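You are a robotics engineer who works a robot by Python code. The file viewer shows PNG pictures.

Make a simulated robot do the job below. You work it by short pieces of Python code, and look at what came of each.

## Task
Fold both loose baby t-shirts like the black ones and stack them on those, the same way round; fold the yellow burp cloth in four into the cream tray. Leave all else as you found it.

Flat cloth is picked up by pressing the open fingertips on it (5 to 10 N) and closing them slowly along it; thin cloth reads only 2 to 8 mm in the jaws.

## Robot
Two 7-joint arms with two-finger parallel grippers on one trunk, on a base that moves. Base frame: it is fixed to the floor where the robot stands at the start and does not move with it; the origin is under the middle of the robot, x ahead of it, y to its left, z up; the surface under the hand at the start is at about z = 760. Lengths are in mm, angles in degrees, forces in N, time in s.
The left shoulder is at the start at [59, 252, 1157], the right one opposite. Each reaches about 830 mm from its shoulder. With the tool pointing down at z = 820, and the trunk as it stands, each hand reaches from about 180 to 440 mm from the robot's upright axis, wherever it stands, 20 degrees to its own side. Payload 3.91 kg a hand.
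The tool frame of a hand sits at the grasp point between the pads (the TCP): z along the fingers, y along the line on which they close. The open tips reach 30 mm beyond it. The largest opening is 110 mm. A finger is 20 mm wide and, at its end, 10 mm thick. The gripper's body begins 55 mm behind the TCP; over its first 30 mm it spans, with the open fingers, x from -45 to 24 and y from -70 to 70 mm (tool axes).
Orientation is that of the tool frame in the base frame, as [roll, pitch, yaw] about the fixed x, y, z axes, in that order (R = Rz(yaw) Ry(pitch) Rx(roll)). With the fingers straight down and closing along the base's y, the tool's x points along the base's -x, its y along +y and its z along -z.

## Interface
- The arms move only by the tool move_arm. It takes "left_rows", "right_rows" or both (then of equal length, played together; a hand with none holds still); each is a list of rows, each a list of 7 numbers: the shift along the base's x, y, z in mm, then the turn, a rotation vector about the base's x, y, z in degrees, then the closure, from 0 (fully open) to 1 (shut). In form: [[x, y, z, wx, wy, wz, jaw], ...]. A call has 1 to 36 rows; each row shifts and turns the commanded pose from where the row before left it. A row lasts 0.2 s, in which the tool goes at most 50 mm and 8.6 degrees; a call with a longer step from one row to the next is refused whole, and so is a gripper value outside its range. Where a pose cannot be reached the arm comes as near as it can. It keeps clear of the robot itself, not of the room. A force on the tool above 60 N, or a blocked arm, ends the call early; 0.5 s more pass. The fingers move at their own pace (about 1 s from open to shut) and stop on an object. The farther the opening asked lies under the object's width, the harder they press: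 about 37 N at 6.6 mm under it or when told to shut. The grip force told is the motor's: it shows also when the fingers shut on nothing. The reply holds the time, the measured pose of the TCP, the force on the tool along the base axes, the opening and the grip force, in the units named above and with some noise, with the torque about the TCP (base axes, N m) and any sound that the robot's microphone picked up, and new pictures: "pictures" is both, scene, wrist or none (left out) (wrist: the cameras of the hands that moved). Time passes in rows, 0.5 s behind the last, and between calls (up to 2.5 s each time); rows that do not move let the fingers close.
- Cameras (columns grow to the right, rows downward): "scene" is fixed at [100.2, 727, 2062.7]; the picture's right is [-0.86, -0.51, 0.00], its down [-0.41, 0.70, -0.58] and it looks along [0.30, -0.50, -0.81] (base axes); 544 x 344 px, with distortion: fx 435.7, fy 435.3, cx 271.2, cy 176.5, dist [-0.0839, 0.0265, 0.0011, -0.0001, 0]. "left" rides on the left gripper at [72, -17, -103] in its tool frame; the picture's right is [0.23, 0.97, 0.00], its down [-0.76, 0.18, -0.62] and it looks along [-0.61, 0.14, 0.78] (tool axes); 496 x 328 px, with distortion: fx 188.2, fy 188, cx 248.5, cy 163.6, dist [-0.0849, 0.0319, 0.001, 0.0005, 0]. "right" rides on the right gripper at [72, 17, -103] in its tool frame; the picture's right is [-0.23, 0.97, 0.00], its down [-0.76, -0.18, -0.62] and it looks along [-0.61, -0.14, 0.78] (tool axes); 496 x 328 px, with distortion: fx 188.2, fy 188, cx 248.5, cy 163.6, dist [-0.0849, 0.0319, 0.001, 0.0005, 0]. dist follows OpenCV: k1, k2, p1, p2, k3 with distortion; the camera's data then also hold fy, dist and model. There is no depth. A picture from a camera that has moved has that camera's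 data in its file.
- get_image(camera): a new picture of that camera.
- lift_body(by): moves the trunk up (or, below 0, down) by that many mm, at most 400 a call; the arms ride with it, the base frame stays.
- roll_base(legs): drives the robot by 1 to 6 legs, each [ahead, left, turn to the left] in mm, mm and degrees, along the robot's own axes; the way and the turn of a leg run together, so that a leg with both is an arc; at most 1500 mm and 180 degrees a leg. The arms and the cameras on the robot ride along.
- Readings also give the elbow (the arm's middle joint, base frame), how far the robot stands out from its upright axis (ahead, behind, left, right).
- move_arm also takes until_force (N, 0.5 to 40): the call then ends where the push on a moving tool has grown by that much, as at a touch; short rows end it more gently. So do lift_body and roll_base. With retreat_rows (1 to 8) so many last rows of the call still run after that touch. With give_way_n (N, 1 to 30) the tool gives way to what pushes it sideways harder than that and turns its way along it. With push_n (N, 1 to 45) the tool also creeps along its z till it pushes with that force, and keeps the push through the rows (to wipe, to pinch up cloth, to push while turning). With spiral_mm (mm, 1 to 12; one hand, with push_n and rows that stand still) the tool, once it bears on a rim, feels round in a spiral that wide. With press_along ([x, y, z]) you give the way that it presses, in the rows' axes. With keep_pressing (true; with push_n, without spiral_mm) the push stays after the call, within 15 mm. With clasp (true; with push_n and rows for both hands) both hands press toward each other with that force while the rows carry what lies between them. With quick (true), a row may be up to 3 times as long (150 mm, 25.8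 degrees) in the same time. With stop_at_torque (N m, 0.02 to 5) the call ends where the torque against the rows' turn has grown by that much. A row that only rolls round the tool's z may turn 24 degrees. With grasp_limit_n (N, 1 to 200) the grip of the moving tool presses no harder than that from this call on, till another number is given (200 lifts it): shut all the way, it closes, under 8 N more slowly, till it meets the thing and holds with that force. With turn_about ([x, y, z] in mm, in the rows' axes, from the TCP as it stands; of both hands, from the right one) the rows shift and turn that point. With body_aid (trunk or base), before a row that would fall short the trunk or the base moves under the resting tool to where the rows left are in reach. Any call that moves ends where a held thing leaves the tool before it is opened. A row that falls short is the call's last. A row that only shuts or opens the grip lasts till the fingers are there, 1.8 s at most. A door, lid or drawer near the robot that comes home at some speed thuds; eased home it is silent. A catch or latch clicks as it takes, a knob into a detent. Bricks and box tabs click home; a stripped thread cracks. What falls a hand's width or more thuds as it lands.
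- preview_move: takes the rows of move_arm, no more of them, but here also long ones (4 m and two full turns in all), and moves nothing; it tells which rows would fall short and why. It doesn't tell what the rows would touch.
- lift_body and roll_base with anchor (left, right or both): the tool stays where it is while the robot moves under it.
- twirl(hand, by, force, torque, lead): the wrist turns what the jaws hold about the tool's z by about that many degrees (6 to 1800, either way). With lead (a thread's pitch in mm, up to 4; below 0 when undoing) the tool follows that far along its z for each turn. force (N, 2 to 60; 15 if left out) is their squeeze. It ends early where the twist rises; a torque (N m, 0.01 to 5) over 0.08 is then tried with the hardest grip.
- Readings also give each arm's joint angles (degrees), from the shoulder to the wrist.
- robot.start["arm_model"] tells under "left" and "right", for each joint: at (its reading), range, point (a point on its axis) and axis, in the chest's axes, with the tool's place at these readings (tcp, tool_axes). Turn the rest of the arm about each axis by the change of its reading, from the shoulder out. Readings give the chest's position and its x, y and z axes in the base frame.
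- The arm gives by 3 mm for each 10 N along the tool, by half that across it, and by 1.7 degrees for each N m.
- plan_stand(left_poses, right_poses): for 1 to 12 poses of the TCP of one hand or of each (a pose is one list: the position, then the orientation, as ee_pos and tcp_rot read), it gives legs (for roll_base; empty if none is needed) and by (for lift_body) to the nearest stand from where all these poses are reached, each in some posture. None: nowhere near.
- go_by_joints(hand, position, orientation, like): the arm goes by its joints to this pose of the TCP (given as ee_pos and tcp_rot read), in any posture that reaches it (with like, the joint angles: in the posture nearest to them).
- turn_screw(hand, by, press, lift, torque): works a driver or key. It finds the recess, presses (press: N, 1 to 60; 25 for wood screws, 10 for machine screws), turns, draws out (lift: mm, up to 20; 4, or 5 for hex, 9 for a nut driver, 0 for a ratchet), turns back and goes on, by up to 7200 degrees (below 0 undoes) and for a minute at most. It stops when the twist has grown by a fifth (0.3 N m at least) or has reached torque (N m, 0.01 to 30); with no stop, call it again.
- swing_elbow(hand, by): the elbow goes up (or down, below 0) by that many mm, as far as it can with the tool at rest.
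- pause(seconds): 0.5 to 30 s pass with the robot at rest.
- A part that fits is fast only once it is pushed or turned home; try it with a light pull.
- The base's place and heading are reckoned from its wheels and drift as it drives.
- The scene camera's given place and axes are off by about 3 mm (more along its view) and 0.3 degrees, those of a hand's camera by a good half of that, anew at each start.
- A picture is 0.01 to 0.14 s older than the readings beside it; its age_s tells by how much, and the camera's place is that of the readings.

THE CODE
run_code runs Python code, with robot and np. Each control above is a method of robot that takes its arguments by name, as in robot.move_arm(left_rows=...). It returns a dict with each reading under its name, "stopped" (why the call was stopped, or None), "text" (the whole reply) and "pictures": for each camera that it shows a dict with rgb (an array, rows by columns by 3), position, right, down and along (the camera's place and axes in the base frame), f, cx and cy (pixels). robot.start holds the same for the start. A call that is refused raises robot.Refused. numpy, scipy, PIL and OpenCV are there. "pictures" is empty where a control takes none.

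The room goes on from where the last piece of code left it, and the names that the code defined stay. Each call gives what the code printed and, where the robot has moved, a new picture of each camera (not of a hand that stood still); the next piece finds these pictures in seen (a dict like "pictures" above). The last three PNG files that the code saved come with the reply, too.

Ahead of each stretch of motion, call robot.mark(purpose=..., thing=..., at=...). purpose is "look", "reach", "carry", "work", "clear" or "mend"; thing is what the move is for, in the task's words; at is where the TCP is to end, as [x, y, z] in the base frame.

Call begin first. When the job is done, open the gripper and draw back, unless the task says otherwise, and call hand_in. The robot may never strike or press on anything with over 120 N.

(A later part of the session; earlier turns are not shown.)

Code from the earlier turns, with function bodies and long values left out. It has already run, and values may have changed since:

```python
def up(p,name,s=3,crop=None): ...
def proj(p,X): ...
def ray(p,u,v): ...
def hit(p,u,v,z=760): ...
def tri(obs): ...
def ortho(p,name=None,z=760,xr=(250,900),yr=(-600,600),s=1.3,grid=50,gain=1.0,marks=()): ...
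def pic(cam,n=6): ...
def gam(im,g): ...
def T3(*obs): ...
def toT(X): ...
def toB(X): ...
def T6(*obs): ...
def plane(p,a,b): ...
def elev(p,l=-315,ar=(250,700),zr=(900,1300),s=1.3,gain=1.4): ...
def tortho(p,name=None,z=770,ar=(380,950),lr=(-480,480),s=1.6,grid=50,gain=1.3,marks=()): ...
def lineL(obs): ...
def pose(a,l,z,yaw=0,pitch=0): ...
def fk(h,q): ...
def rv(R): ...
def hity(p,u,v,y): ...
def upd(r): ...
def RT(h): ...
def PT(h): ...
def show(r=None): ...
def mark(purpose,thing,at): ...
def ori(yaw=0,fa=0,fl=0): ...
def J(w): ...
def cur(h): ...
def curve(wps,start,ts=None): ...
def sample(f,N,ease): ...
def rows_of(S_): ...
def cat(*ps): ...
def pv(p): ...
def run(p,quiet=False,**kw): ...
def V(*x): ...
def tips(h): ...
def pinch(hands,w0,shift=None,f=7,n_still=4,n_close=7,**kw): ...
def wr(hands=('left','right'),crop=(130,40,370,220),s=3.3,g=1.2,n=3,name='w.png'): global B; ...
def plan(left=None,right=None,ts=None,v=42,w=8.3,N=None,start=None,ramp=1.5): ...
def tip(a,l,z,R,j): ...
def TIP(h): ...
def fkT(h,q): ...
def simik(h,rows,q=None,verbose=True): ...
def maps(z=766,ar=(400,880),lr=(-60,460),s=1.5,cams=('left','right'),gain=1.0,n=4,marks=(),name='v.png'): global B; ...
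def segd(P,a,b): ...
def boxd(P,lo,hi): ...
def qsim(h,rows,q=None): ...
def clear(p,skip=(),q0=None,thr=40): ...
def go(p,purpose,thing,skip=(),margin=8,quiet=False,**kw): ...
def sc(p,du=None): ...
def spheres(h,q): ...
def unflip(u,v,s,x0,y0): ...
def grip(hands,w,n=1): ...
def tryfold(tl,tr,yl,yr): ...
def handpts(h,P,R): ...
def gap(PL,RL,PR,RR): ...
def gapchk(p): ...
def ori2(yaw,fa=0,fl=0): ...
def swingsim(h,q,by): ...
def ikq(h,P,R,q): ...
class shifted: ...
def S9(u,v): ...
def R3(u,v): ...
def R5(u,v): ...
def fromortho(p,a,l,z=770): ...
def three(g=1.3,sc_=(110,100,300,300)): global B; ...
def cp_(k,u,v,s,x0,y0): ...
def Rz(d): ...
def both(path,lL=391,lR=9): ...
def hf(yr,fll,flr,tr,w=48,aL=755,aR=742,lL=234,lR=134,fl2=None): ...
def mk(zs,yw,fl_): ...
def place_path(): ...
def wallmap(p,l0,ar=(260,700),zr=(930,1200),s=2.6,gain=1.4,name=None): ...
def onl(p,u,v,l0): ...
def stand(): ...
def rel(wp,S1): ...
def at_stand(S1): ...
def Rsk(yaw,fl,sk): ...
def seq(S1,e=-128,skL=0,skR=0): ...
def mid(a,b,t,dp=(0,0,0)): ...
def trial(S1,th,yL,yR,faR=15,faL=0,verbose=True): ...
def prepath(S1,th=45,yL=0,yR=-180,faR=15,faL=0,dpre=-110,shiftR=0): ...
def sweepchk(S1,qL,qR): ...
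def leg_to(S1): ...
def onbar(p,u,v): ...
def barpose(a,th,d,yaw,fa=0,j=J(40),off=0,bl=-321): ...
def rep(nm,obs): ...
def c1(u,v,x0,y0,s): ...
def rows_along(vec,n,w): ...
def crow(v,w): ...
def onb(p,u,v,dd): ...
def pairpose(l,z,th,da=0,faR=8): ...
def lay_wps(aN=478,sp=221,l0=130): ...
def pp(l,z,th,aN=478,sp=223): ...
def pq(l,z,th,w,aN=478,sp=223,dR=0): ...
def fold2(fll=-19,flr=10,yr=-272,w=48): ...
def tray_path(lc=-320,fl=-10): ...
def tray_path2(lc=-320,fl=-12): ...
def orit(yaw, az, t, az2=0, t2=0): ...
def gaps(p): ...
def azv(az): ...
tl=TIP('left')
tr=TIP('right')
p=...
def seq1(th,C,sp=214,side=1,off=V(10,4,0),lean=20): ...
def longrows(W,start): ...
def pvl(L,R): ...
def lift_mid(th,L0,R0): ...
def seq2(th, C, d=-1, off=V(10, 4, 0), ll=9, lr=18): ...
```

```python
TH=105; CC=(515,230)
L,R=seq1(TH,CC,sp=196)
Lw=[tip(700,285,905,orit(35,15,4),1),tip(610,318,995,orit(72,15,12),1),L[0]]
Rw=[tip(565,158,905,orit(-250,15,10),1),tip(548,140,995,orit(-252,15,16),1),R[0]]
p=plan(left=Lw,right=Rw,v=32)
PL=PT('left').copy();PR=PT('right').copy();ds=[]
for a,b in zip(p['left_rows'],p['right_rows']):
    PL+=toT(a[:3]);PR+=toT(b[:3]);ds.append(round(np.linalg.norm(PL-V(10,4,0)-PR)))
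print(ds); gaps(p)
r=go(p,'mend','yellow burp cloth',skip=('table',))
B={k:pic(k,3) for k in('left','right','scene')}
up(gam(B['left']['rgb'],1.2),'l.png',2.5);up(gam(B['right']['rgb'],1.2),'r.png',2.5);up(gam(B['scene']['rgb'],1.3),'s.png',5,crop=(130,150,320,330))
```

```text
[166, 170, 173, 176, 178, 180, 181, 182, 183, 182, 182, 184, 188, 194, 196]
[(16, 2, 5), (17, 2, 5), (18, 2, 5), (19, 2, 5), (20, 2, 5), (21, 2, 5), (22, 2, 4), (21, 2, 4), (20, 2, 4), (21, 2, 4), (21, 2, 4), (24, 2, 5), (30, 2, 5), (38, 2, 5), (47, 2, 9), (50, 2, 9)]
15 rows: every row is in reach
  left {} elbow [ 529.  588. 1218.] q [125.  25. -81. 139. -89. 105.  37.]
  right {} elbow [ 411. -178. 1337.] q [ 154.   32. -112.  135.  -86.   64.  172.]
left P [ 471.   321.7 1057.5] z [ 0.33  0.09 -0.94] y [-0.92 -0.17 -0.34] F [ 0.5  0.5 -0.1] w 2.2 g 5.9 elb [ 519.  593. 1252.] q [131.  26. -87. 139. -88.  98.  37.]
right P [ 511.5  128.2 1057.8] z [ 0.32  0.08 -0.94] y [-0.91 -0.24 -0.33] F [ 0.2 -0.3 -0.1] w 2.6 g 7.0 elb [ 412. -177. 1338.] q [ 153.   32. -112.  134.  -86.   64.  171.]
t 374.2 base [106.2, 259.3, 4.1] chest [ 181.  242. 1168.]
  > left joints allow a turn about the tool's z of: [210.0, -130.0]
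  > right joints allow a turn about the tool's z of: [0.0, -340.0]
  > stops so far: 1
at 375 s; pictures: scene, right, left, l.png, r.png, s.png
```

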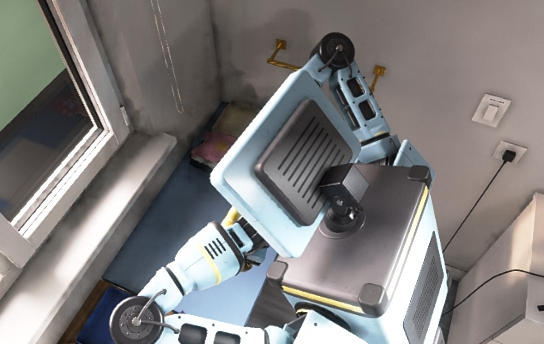

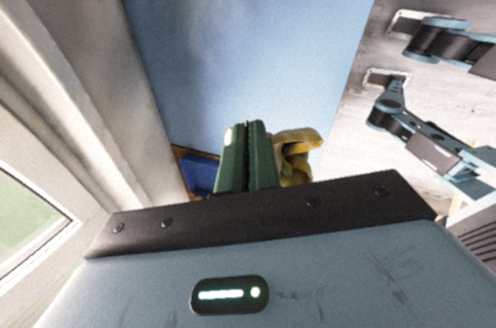

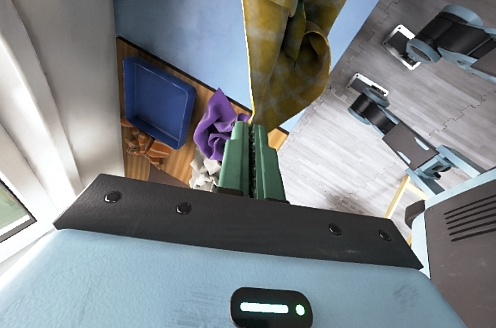

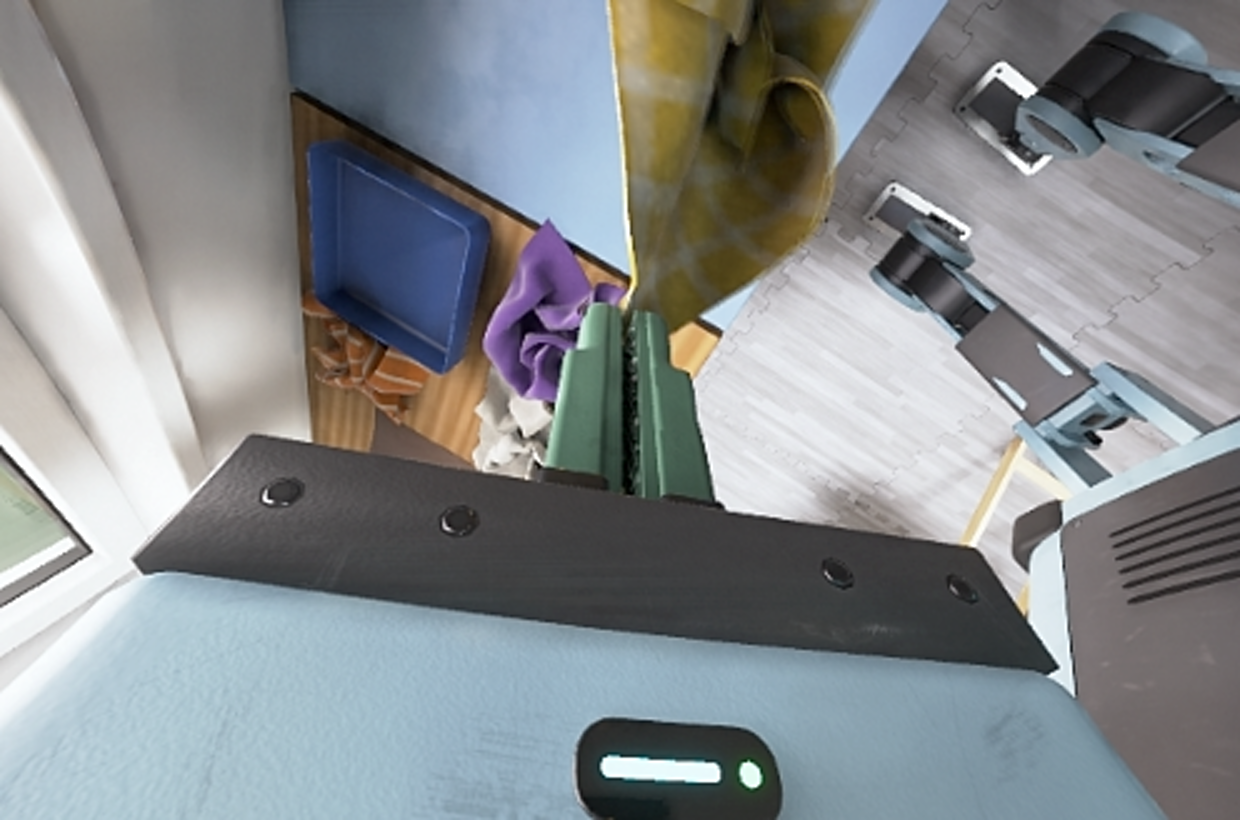

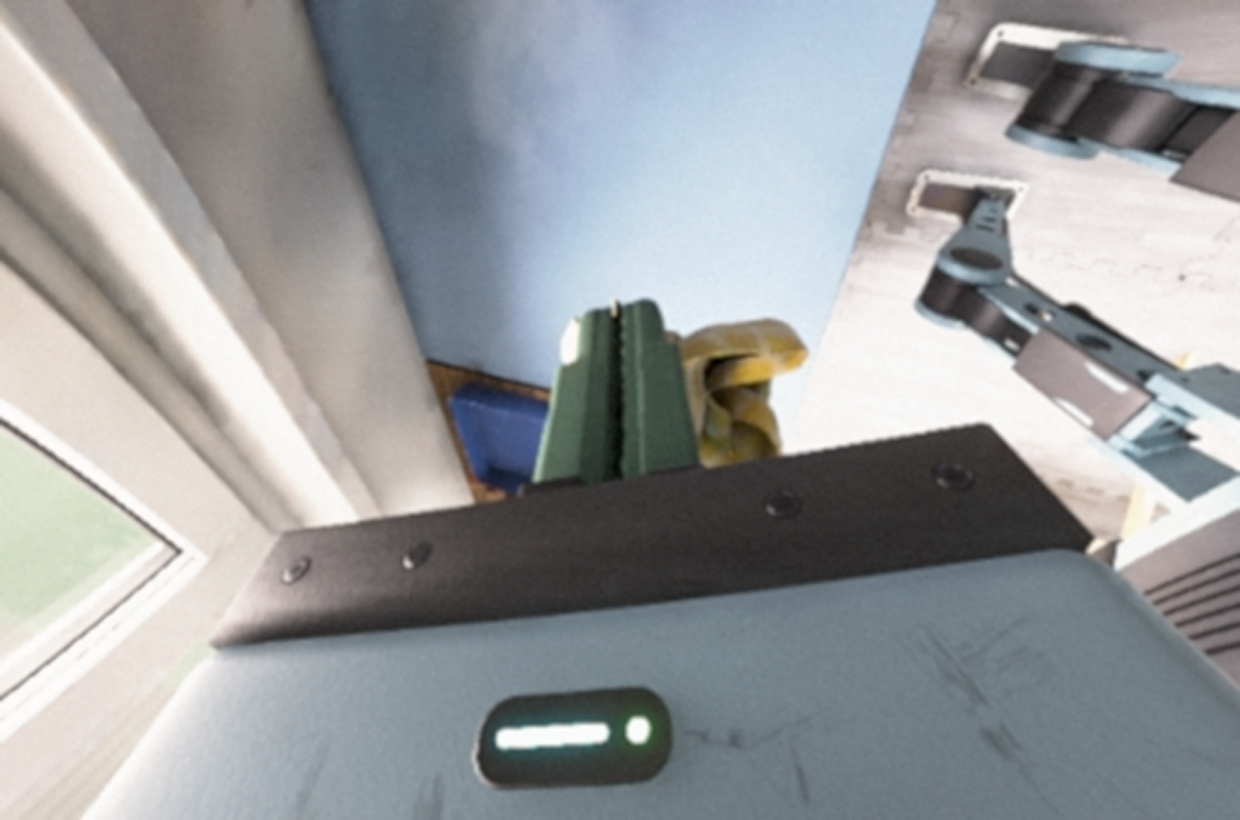

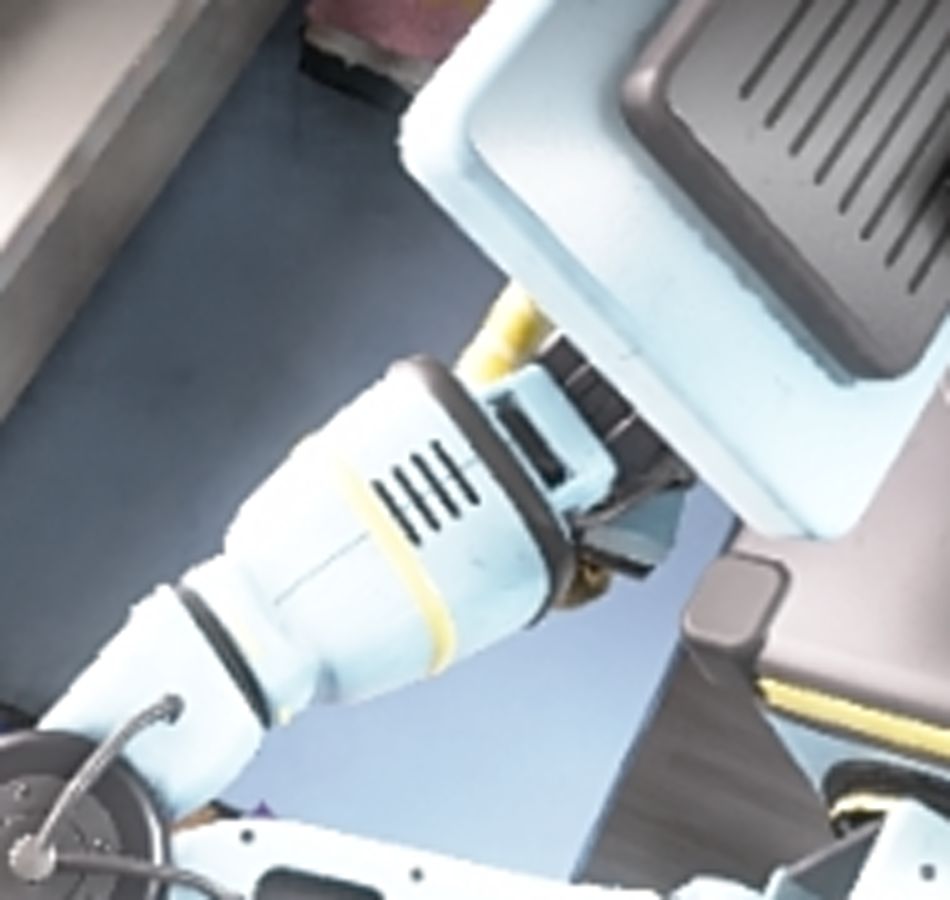

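```python
B={k:pic(k,10) for k in('left','right')}
up(gam(B['left']['rgb'],1.7),'l.png',8,crop=(225,0,375,145));up(gam(B['right']['rgb'],1.1),'r.png',11,crop=(235,105,340,200))
for k in B: print(k,toT(B[k]['position']).round(),toT(B[k]['along']).round(2))
for z in(760,800,850,900,950):
    print(z,[toT(hit(B['right'],u,v,z)).round()[:2].tolist() for u,v in[(322,142),(305,128),(275,138),(283,145),(310,178),(285,185)]],
      [toT(hit(B['left'],u,v,z)).round()[:2].tolist() for u,v in[(333,62),(320,32),(305,36),(347,2),(295,17)]])
```

```text
left [ 466.  243. 1159.] [ 0.01  0.64 -0.77]
right [ 480.   44. 1149.] [ 0.23  0.69 -0.69]
760 [[430.0, 306.0], [476.0, 278.0], [541.0, 323.0], [519.0, 339.0], [428.0, 431.0], [491.0, 487.0]] [[435.0, 271.0], [482.0, 243.0], [501.0, 259.0], [468.0, 194.0], [531.0, 242.0]]
800 [[435.0, 279.0], [476.0, 254.0], [535.0, 295.0], [515.0, 309.0], [434.0, 391.0], [490.0, 441.0]] [[438.0, 268.0], [480.0, 243.0], [497.0, 257.0], [468.0, 199.0], [525.0, 243.0]]
850 [[441.0, 245.0], [477.0, 224.0], [527.0, 259.0], [510.0, 271.0], [440.0, 341.0], [488.0, 384.0]] [[442.0, 265.0], [478.0, 243.0], [493.0, 255.0], [468.0, 205.0], [517.0, 243.0]]
900 [[448.0, 212.0], [477.0, 194.0], [519.0, 223.0], [505.0, 233.0], [447.0, 292.0], [487.0, 328.0]] [[446.0, 262.0], [476.0, 243.0], [489.0, 254.0], [468.0, 211.0], [509.0, 243.0]]
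950 [[454.0, 178.0], [478.0, 164.0], [511.0, 187.0], [500.0, 195.0], [454.0, 242.0], [486.0, 271.0]] [[450.0, 258.0], [474.0, 243.0], [484.0, 252.0], [467.0, 217.0], [500.0, 243.0]]
at 375 s; pictures: l.png, r.png
```

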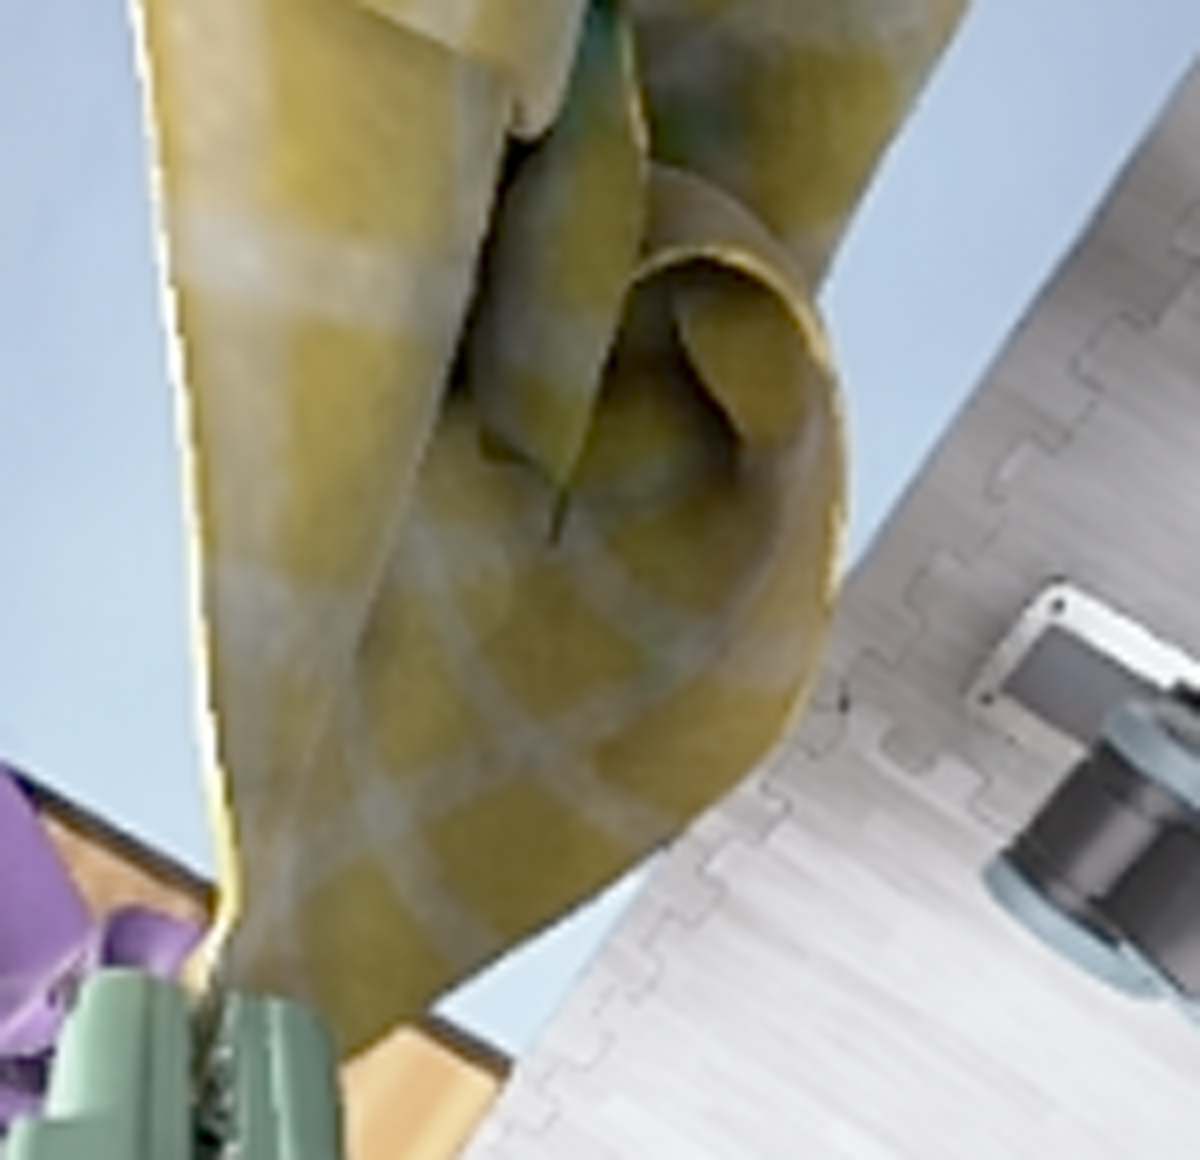

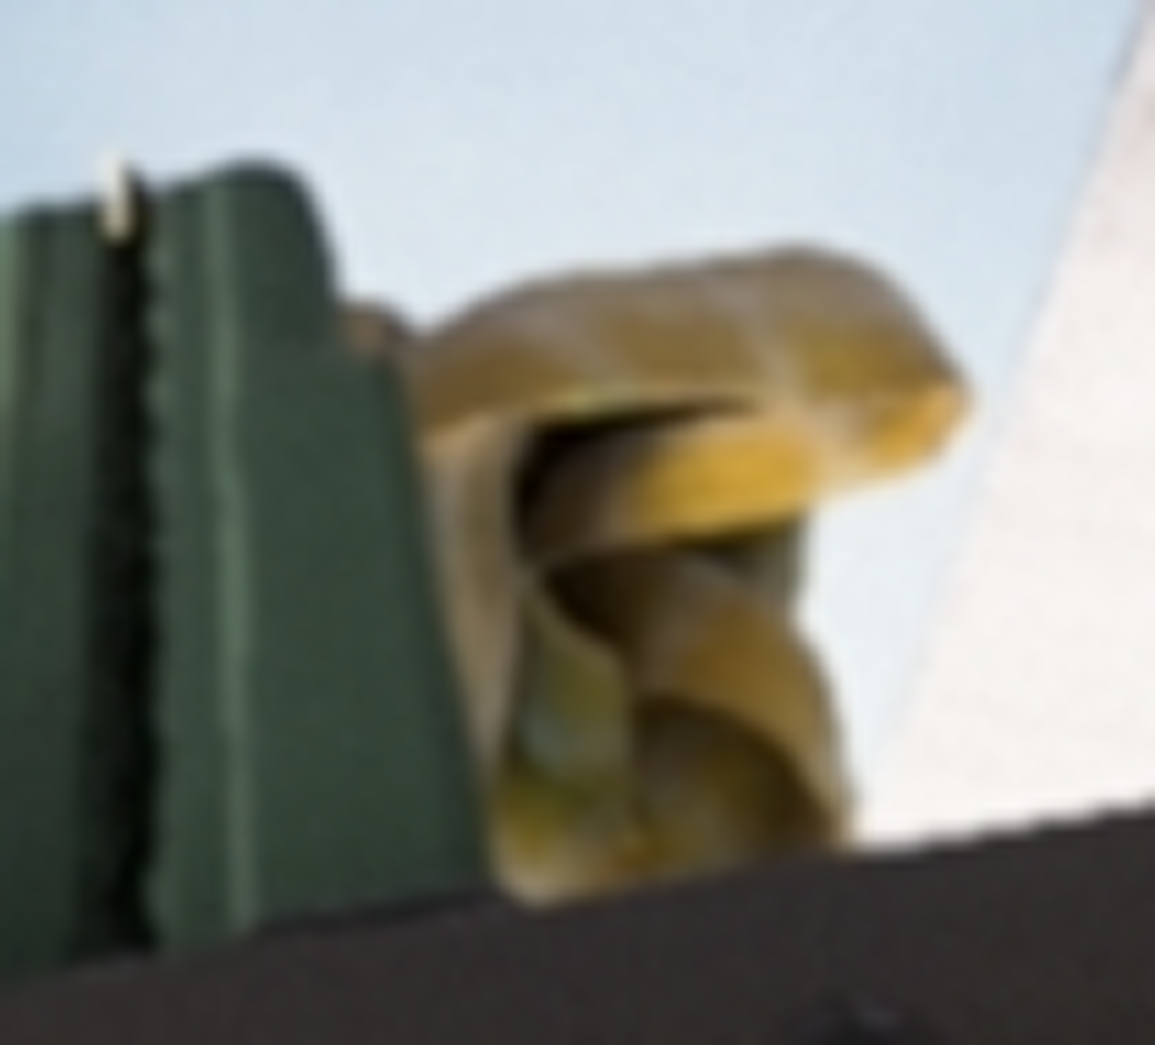

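```python
TH=82
R1=orit(-235,TH,28,TH-90,12); RL1=orit(TH-4,TH+180,14,TH-90,14)
c=V(530,232,0); u=azv(TH); a=c+u*80+V(10,4,0); b=c-u*80
Lw=[tip(a[0],a[1],1040,RL1,1)]; Rw=[tip(b[0],b[1],1040,R1,1)]
p1=plan(left=Lw,right=Rw,v=30,ramp=1.0)
def rollrows(R,deg,n):
    w=toB(-R[:,2]*deg/n); return [[0,0,0,float(w[0]),float(w[1]),float(w[2]),1.] for _ in range(n)]
for deg in(315,300,285):
    n=14
    p2={'left_rows':[[0,0,0,0,0,0,1.] for _ in range(n)],'right_rows':rollrows(R1,deg,n)}
    p=cat(p1,p2); t=pv(p)
    if 'every' in t: break
print(deg); clear(p,('table',)); gaps(p)
```

```text
19 rows: every row is in reach
315
  left {} elbow [ 488.  679. 1199.] q [122.  42. -80. 130. -89.  82. -10.]
  right {} elbow [ 399. -243. 1268.] q [ 141.   46. -103.  136.  -88.   54. -170.]
[(50, 2, 9), (54, 2, 9), (60, 2, 5), (68, 2, 4), (80, 2, 4), (87, 2, 4), (84, 2, 4), (90, 2, 6), (93, 2, 6), (105, 2, 6), (90, 2, 2), (74, 2, 2), (74, 2, 2), (90, 2, 2), (92, 2, 22), (91, 2, 22), (84, 2, 20), (87, 2, 20), (101, 2, 20), (113, 2, 12)]
at 375 s; pictures: scene
```

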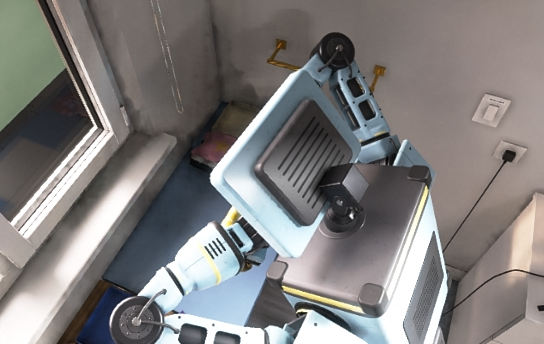

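```python
n=14
p2={'left_rows':[[0,0,0,0,0,0,1.] for _ in range(n)],'right_rows':rollrows(R1,305,n)}
r=go(cat(p1,p2),'mend','yellow burp cloth',skip=('table',))
def big():
    global B
    B={k:pic(k,4) for k in('left','right','scene')}
    up(gam(B['left']['rgb'],1.4),'l.png',4,crop=(110,0,410,215));up(gam(B['right']['rgb'],1.2),'r.png',4,crop=(110,0,410,215));up(gam(B['scene']['rgb'],1.3),'s.png',5,crop=(130,150,320,330))
big()
```

```text
19 rows: every row is in reach
  left {} elbow [ 488.  679. 1199.] q [122.  42. -80. 130. -89.  82. -10.]
  right {} elbow [ 399. -242. 1269.] q [ 141.   46. -104.  136.  -88.   54. -160.]
left P [ 544.8  322.3 1068.9] z [ 0.2  -0.27 -0.94] y [-0.95  0.17 -0.25] F [-0.4  0.5 -0.3] w 2.2 g 5.6 elb [ 491.  676. 1196.] q [122.  42. -79. 129. -88.  83. -10.]
right P [ 510.7  139.7 1065.7] z [ 0.27  0.43 -0.86] y [-0.92  0.37 -0.11] F [ 0.2  0.1 -0.1] w 2.6 g 6.1 elb [ 398. -243. 1267.] q [ 142.   46. -103.  137.  -88.   54. -159.]
t 378.9 base [106.1, 259.2, 4.1] chest [ 181.  242. 1166.]
  > left joints allow a turn about the tool's z of: [160.0, -180.0]
  > right joints allow a turn about the tool's z of: [330.0, -10.0]
  > stops so far: 1
at 381 s; pictures: scene, right, left, l.png, r.png, s.png
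```

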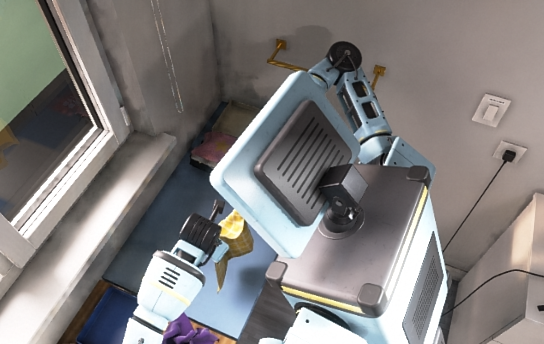

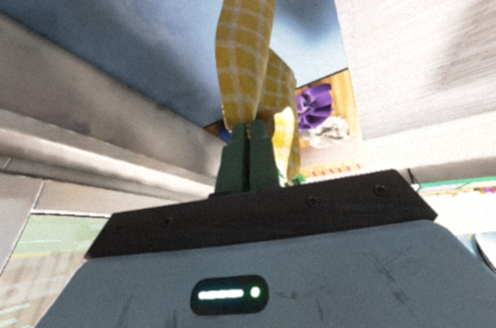

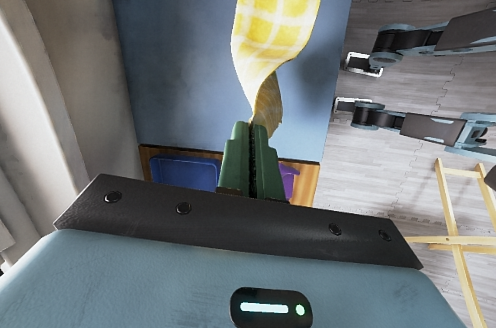

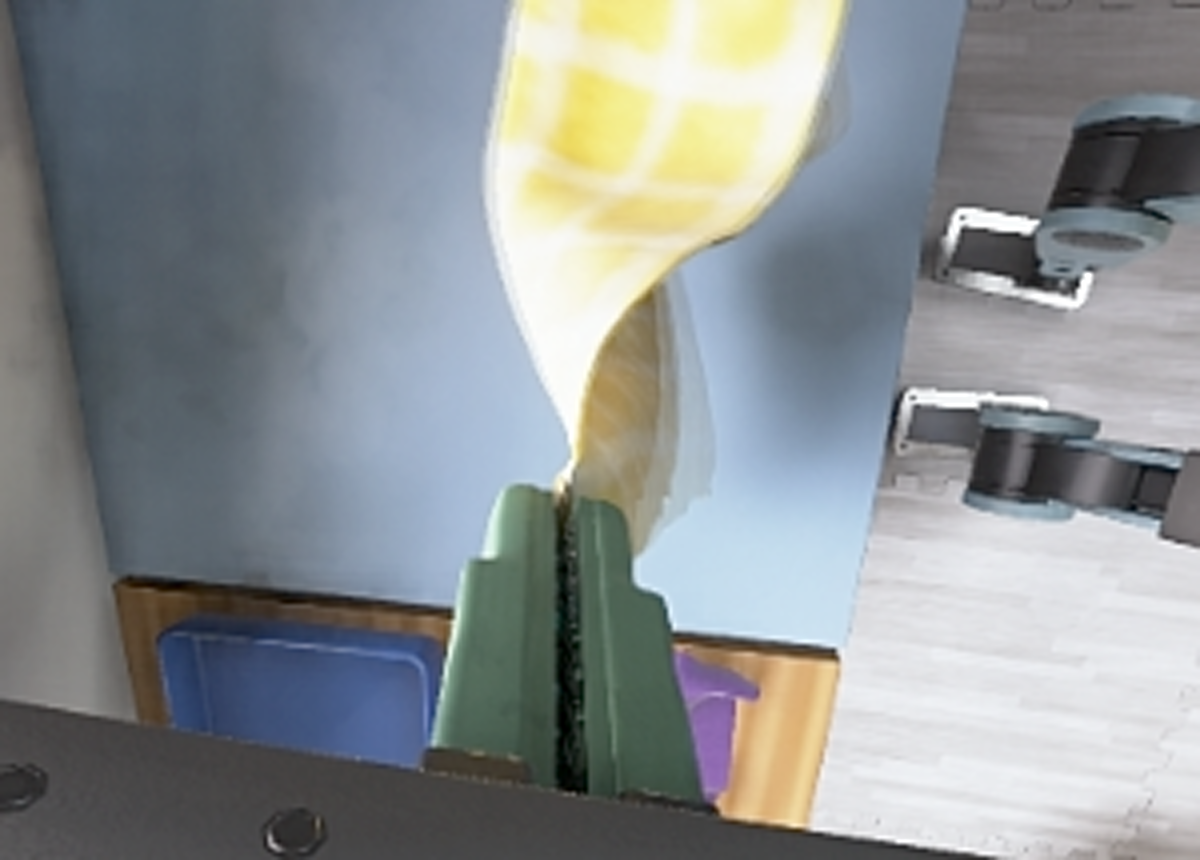

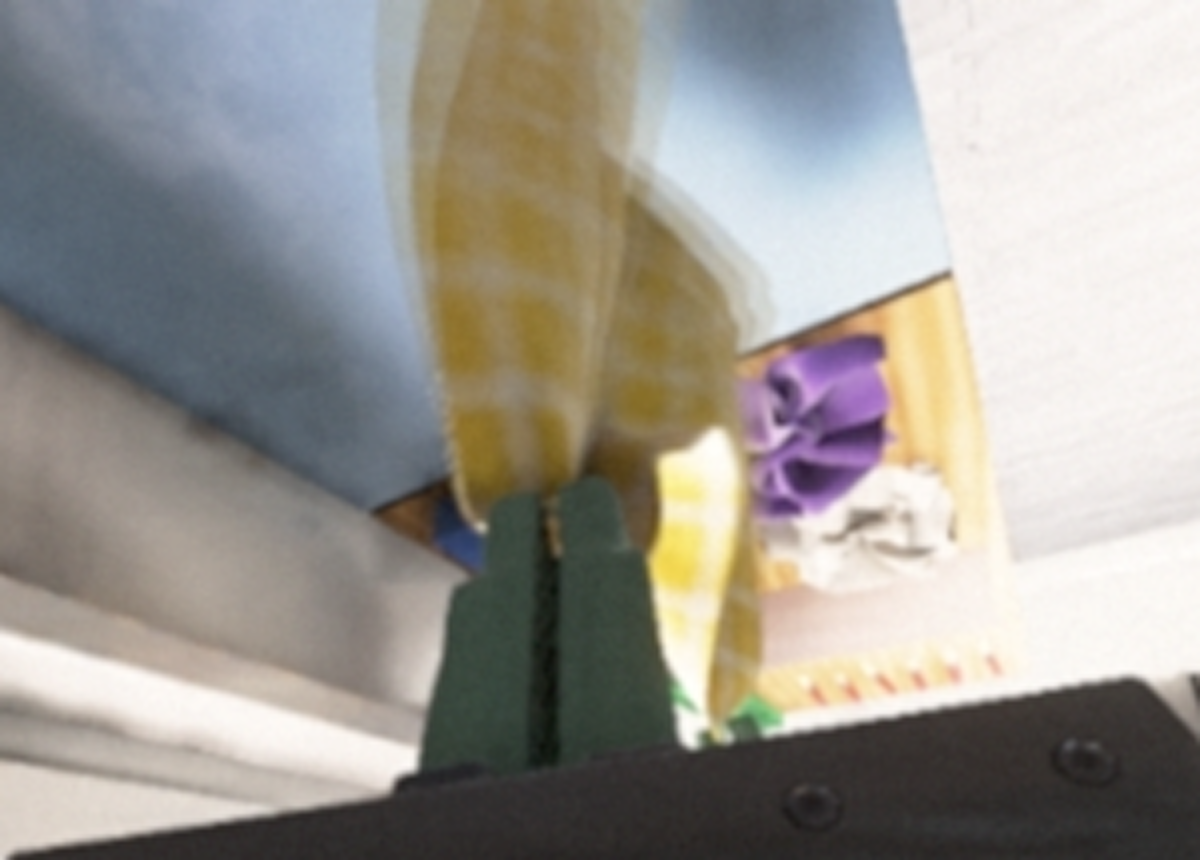

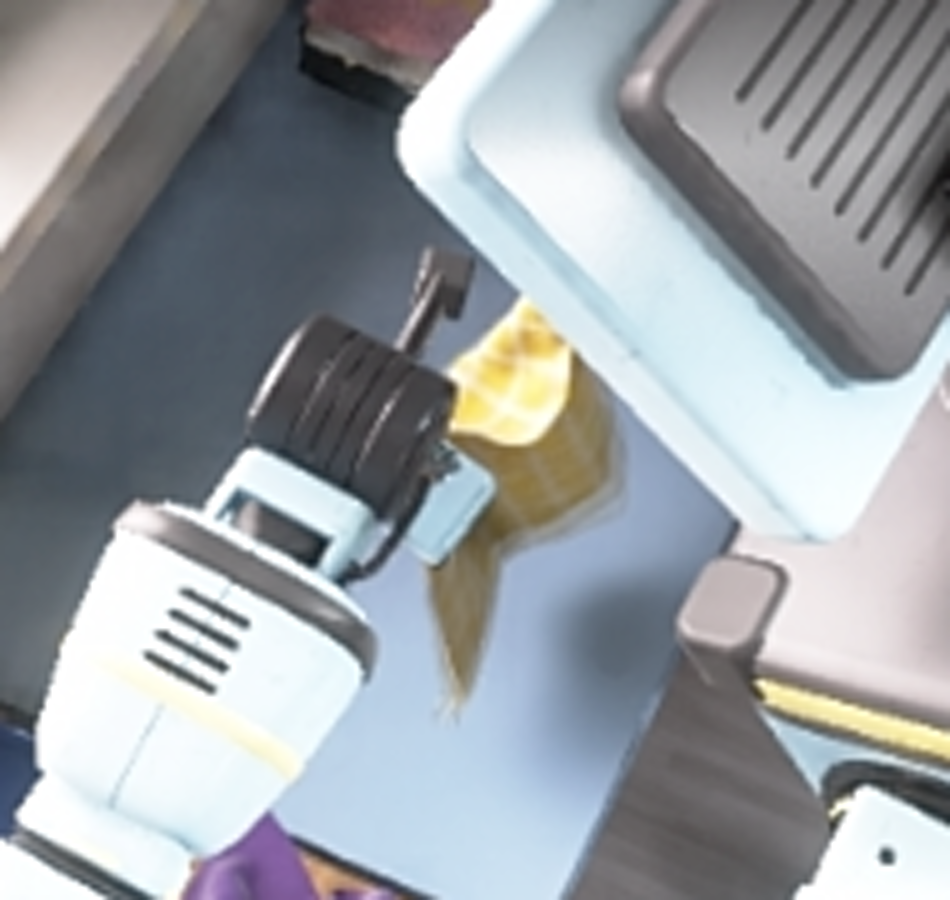

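```python
def seq1(th,C,sp=218,off=V(10,4,0),lean=15,yr=-4,yl=-2,inl=6):
    u=azv(th); n=azv(th-90); azn=th-90
    path=[(-15,1030,lean),(25,985,lean*.8),(90,925,lean*.4),(145,868,3),(95,858,6),(52,822,12),(32,777,15),(2,780,10)]
    L=[];R=[]
    for t,z,f in path:
        c=V(C[0],C[1],0)+n*t
        a=c+u*sp/2+off; b=c-u*sp/2
        L.append(tip(a[0],a[1],z,orit(th+yl,azn,f,th+180,inl),1)); R.append(tip(b[0],b[1],z,orit(th+yr,azn,f,th,inl),1))
    return L,R
def seq2(th,C,d=-1,off=V(10,4,0),far='left',yf=-90,yn=-90,lf=18,ln=9):
    u=azv(th)*d; n=azv(th-90); azu=th if d==1 else th+180
    path=[(-120,810,-5),(-108,760,-5),(-92,800,-3),(-60,840,0),(-8,858,4),(45,838,9),(77,803,13),(88,778,15),(112,780,10),(112,830,5)]
    F=[];N=[]
    for t,z,f in path:
        c=V(C[0],C[1],0)+u*t
        a=c+n*108+(off if far=='left' else 0); b=c+n*18+(off if far!='left' else 0)
        F.append(tip(a[0],a[1],z,orit(th+yf,azu+180,f,th+90,lf),1)); N.append(tip(b[0],b[1],z,orit(th+yn,azu+180,f,th-90,ln),1))
    return (F,N) if far=='left' else (N,F)
for th,C in[(78,(505,240)),(78,(520,260))]:
  for far,yf,lf,ln in[('left',-90,18,9),('left',90,5,5),('right',-90,18,9)]:
   for d in(-1,1):
    L,R=seq1(th,C); L2,R2=seq2(th,C,d,far=far,yf=yf,lf=lf,ln=ln)
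    upL=(L[-1][0]+V(0,0,50),orit(th+(yf/2 if far=='left' else -45),0,0),1); upR=(R[-1][0]+V(0,0,50),orit(th-45,0,0),1)
    print('==',th,C,far,yf,d,'gap',gap(L2[1][0],L2[1][1],R2[1][0],R2[1][1])); pvl(L+[upL]+L2,R+[upR]+R2)
```

```text
== 78 (505, 240) left -90 -1 gap (26, 2, 13)
left hand would fall short: row 16, 17, 18, 19 (row 16: the arm would meet the robot's body; short by 9.0 mm and 1.0 degrees; the last pose is in reach with the trunk moved by -100.0 mm; with body_aid the robot looks for a place from which the rows are in reach)
right hand would fall short: row 4, 5 (row 4: joint 7 at its end (1 is at the shoulder); short by 80.0 mm and 4.0 degrees; another posture of the arm reaches the last pose; with body_aid the robot looks for a place from which the rows are in reach)
== 78 (505, 240) left -90 1 gap (25, 2, 13)
left hand would fall short: row 10, 11 (row 10: the arm would meet the robot's body; short by 11.0 mm and 2.0 degrees; another posture of the arm reaches the last pose; with body_aid the robot looks for a place from which the rows are in reach)
right hand would fall short: row 4, 5 (row 4: joint 7 at its end (1 is at the shoulder); short by 80.0 mm and 4.0 degrees; the last pose is in reach with the trunk moved by 50.0 mm; with body_aid the robot looks for a place from which the rows are in reach)
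== 78 (505, 240) left 90 -1 gap (25, 4, 20)
right hand would fall short: row 4, 5 (row 4: joint 7 at its end (1 is at the shoulder); short by 80.0 mm and 4.0 degrees; another posture of the arm reaches the last pose; with body_aid the robot looks for a place from which the rows are in reach)
== 78 (505, 240) left 90 1 gap (25, 8, 16)
right hand would fall short: row 4, 5 (row 4: joint 7 at its end (1 is at the shoulder); short by 80.0 mm and 4.0 degrees; the last pose is in reach with the trunk moved by 50.0 mm; with body_aid the robot looks for a place from which the rows are in reach)
== 78 (505, 240) right -90 -1 gap (10, 13, 2)
right hand would fall short: row 4, 5, 10, 11 (row 4: joint 7 at its end (1 is at the shoulder); short by 80.0 mm and 4.0 degrees; another posture of the arm reaches the last pose; with body_aid the robot looks for a place from which the rows are in reach)
== 78 (505, 240) right -90 1 gap (11, 13, 2)
right hand would fall short: row 4, 5, 16, 17, 18, 19 (row 4: joint 7 at its end (1 is at the shoulder); short by 80.0 mm and 4.0 degrees; the last pose is in reach with the trunk moved by -50.0 mm; with body_aid the robot looks for a place from which the rows are in reach)
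== 78 (520, 260) left -90 -1 gap (26, 2, 13)
left hand would fall short: row 17, 18, 19 (row 17: the arm would meet the robot's body; short by 24.0 mm and 2.0 degrees; another posture of the arm reaches the last pose; with body_aid the robot looks for a place from which the rows are in reach)
right hand would fall short: row 3, 4, 5, 10 (row 3: joint 7 at its end (1 is at the shoulder); short by 4.0 mm and 0.0 degrees; another posture of the arm reaches the last pose; with body_aid the robot looks for a place from which the rows are in reach)
== 78 (520, 260) left -90 1 gap (25, 2, 13)
left hand would fall short: row 10, 11 (row 10: the arm would meet the robot's body; short by 4.0 mm and 1.0 degrees; another posture of the arm reaches the last pose; with body_aid the robot looks for a place from which the rows are in reach)
right hand would fall short: row 3, 4, 5, 17, 18 (row 3: joint 7 at its end (1 is at the shoulder); short by 4.0 mm and 0.0 degrees; the last pose is in reach with the trunk moved by 50.0 mm; with body_aid the robot looks for a place from which the rows are in reach)
== 78 (520, 260) left 90 -1 gap (25, 4, 20)
right hand would fall short: row 3, 4, 5, 10 (row 3: joint 7 at its end (1 is at the shoulder); short by 4.0 mm and 0.0 degrees; another posture of the arm reaches the last pose; with body_aid the robot looks for a place from which the rows are in reach)
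== 78 (520, 260) left 90 1 gap (25, 8, 16)
right hand would fall short: row 3, 4, 5, 17, 18 (row 3: joint 7 at its end (1 is at the shoulder); short by 4.0 mm and 0.0 degrees; the last pose is in reach with the trunk moved by 50.0 mm; with body_aid the robot looks for a place from which the rows are in reach)
== 78 (520, 260) right -90 -1 gap (10, 13, 2)
right hand would fall short: row 3, 4, 5, 10, 11, 12 (row 3: joint 7 at its end (1 is at the shoulder); short by 4.0 mm and 0.0 degrees; another posture of the arm reaches the last pose; with body_aid the robot looks for a place from which the rows are in reach)
== 78 (520, 260) right -90 1 gap (11, 13, 2)
right hand would fall short: row 3, 4, 5, 16, 17, 18, 19 (row 3: joint 7 at its end (1 is at the shoulder); short by 4.0 mm and 0.0 degrees; no clear posture reaches the last pose from here; it does with the base 71.0 mm ahead and 71.0 to the left; it does with the tool turned by [28.0, -3.0, -9.0] degrees about the base axes; with body_aid the robot looks for a place from which the rows are in reach)
at 386 s; pictures: scene
```

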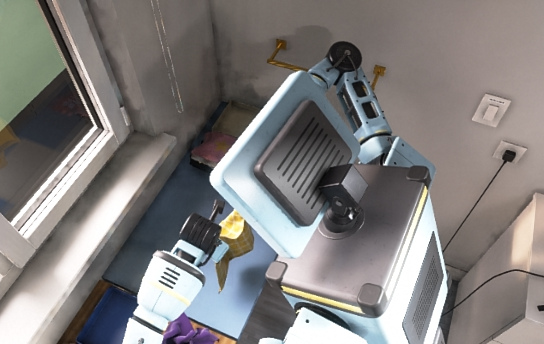

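```python
import re
def pvs(L,R):
    t=robot.preview_move(left_rows=longrows(L,cur('left')),right_rows=longrows(R,cur('right')))['text']
    return 'OK' if 'every row' in t else re.findall(r'(left|right) hand would fall short: (row [\d, ]+) \(row \d+: ([^;]*); short by ([\d.]+)',t)
for th,C,yr in[(78,(505,240),-16),(70,(510,250),-8),(60,(525,260),-4),(45,(545,280),0)]:
  for far,yf,lf,ln in[('left',90,5,5),('right',-90,18,9)]:
   for d in(-1,1):
    L,R=seq1(th,C,yr=yr); L2,R2=seq2(th,C,d,far=far,yf=yf,lf=lf,ln=ln)
    upL=(L[-1][0]+V(0,0,50),orit(th+(yf/2 if far=='left' else -45),0,0),1); upR=(R[-1][0]+V(0,0,50),orit(th-45,0,0),1)
    print('==',th,C,far,yf,d,pvs(L+[upL]+L2,R+[upR]+R2))
```

```text
== 78 (505, 240) left 90 -1 OK
== 78 (505, 240) left 90 1 OK
== 78 (505, 240) right -90 -1 [('right', 'row 10, 11', "the arm would meet the robot's body", '19.0')]
== 78 (505, 240) right -90 1 [('right', 'row 16, 17, 18, 19', "the arm would meet the robot's body", '15.0')]
== 70 (510, 250) left 90 -1 OK
== 70 (510, 250) left 90 1 OK
== 70 (510, 250) right -90 -1 [('right', 'row 10, 11', "the arm would meet the robot's body", '18.0')]
== 70 (510, 250) right -90 1 [('right', 'row 16, 17, 18, 19', "the arm would meet the robot's body", '11.0')]
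== 60 (525, 260) left 90 -1 [('left', 'row 11', 'the arm would meet the other arm', '18.0'), ('right', 'row 10, 11', 'the arm would meet the other arm', '37.0')]
== 60 (525, 260) left 90 1 [('right', 'row 15, 16, 17, 18, 19', 'the arm would meet the other arm', '5.0')]
== 60 (525, 260) right -90 -1 [('right', 'row 10, 11', "the arm would meet the robot's body", '18.0')]
== 60 (525, 260) right -90 1 [('right', 'row 16, 17, 18, 19', 'the arm is stretched', '9.0')]
== 45 (545, 280) left 90 -1 [('left', 'row 11', 'the arm would meet the other arm', '34.0'), ('right', 'row 10, 11', 'the arm would meet the other arm', '70.0')]
== 45 (545, 280) left 90 1 [('left', 'row 10, 11', 'the arm would meet the other arm', '26.0'), ('right', 'row 17, 18', 'joint 2 at its end (1 is at the shoulder)', '6.0')]
== 45 (545, 280) right -90 -1 [('right', 'row 10, 11', "the arm would meet the robot's body", '15.0')]
== 45 (545, 280) right -90 1 [('right', 'row 16, 17, 18, 19', 'the arm is stretched', '5.0')]
at 386 s; pictures: scene
```

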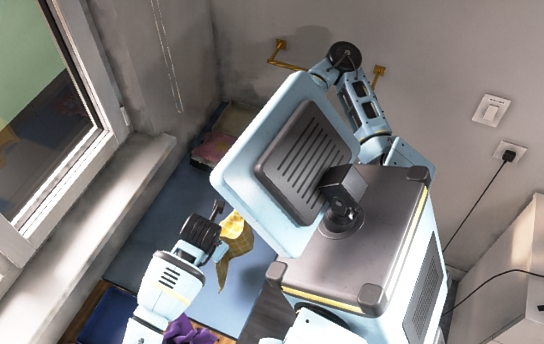

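```python
TH=78; CC=(505,240)
def pose1(t,z,f,sp=218,th=None,C=None,off=V(10,4,0),yr=-16,yl=-2,inl=6,du=0,tl=None):
    th=th or TH; C=C or CC; u=azv(th); n=azv(th-90); c=V(C[0],C[1],0)+u*du
    a=c+n*(t if tl is None else tl)+u*sp/2+off; b=c+n*t-u*sp/2
    return tip(a[0],a[1],z+2,orit(th+yl,th-90,f,th+180,inl),1), tip(b[0],b[1],z,orit(th+yr,th-90,f,th,inl),1)
Lh,Rh=pose1(-22,1032,12,sp=216,inl=10)
p=plan(left=[Lh],right=[Rh],v=14,w=5)
r=go(p,'mend','yellow burp cloth',skip=('table',))
B={k:pic(k,1) for k in('left','right','scene')}
up(gam(B['left']['rgb'],1.2),'l.png',4,crop=(110,0,410,215));up(gam(B['right']['rgb'],1.2),'r.png',4,crop=(110,0,410,215));up(gam(B['scene']['rgb'],1.3),'s.png',5,crop=(130,150,320,330))
```

```text
6 rows: every row is in reach
  left {} elbow [ 469.  705. 1196.] q [122.  48. -79. 136. -85.  86. -11.]
  right {} elbow [ 416. -188. 1321.] q [ 150.   34. -103.  141.  -81.   68. -140.]
left P [ 511.   360.7 1063.2] z [ 0.17 -0.21 -0.96] y [-0.95  0.22 -0.21] F [ 0.   0.9 -0.4] w 2.2 g 4.5 elb [ 468.  706. 1198.] q [123.  48. -79. 137. -84.  86. -11.]
right P [ 454.8  134.2 1061.2] z [ 0.23  0.12 -0.96] y [-0.87  0.48 -0.15] F [-0.  -0.2 -0.1] w 2.6 g 6.8 elb [ 418. -189. 1318.] q [ 149.   34. -102.  141.  -81.   69. -140.]
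t 387.4 base [106.2, 259.2, 4.1] chest [ 181.  241. 1167.]
  > left joints allow a turn about the tool's z of: [160.0, -180.0]
  > right joints allow a turn about the tool's z of: [310.0, -30.0]
  > stops so far: 1
at 388 s; pictures: scene, right, left, l.png, r.png, s.png
```

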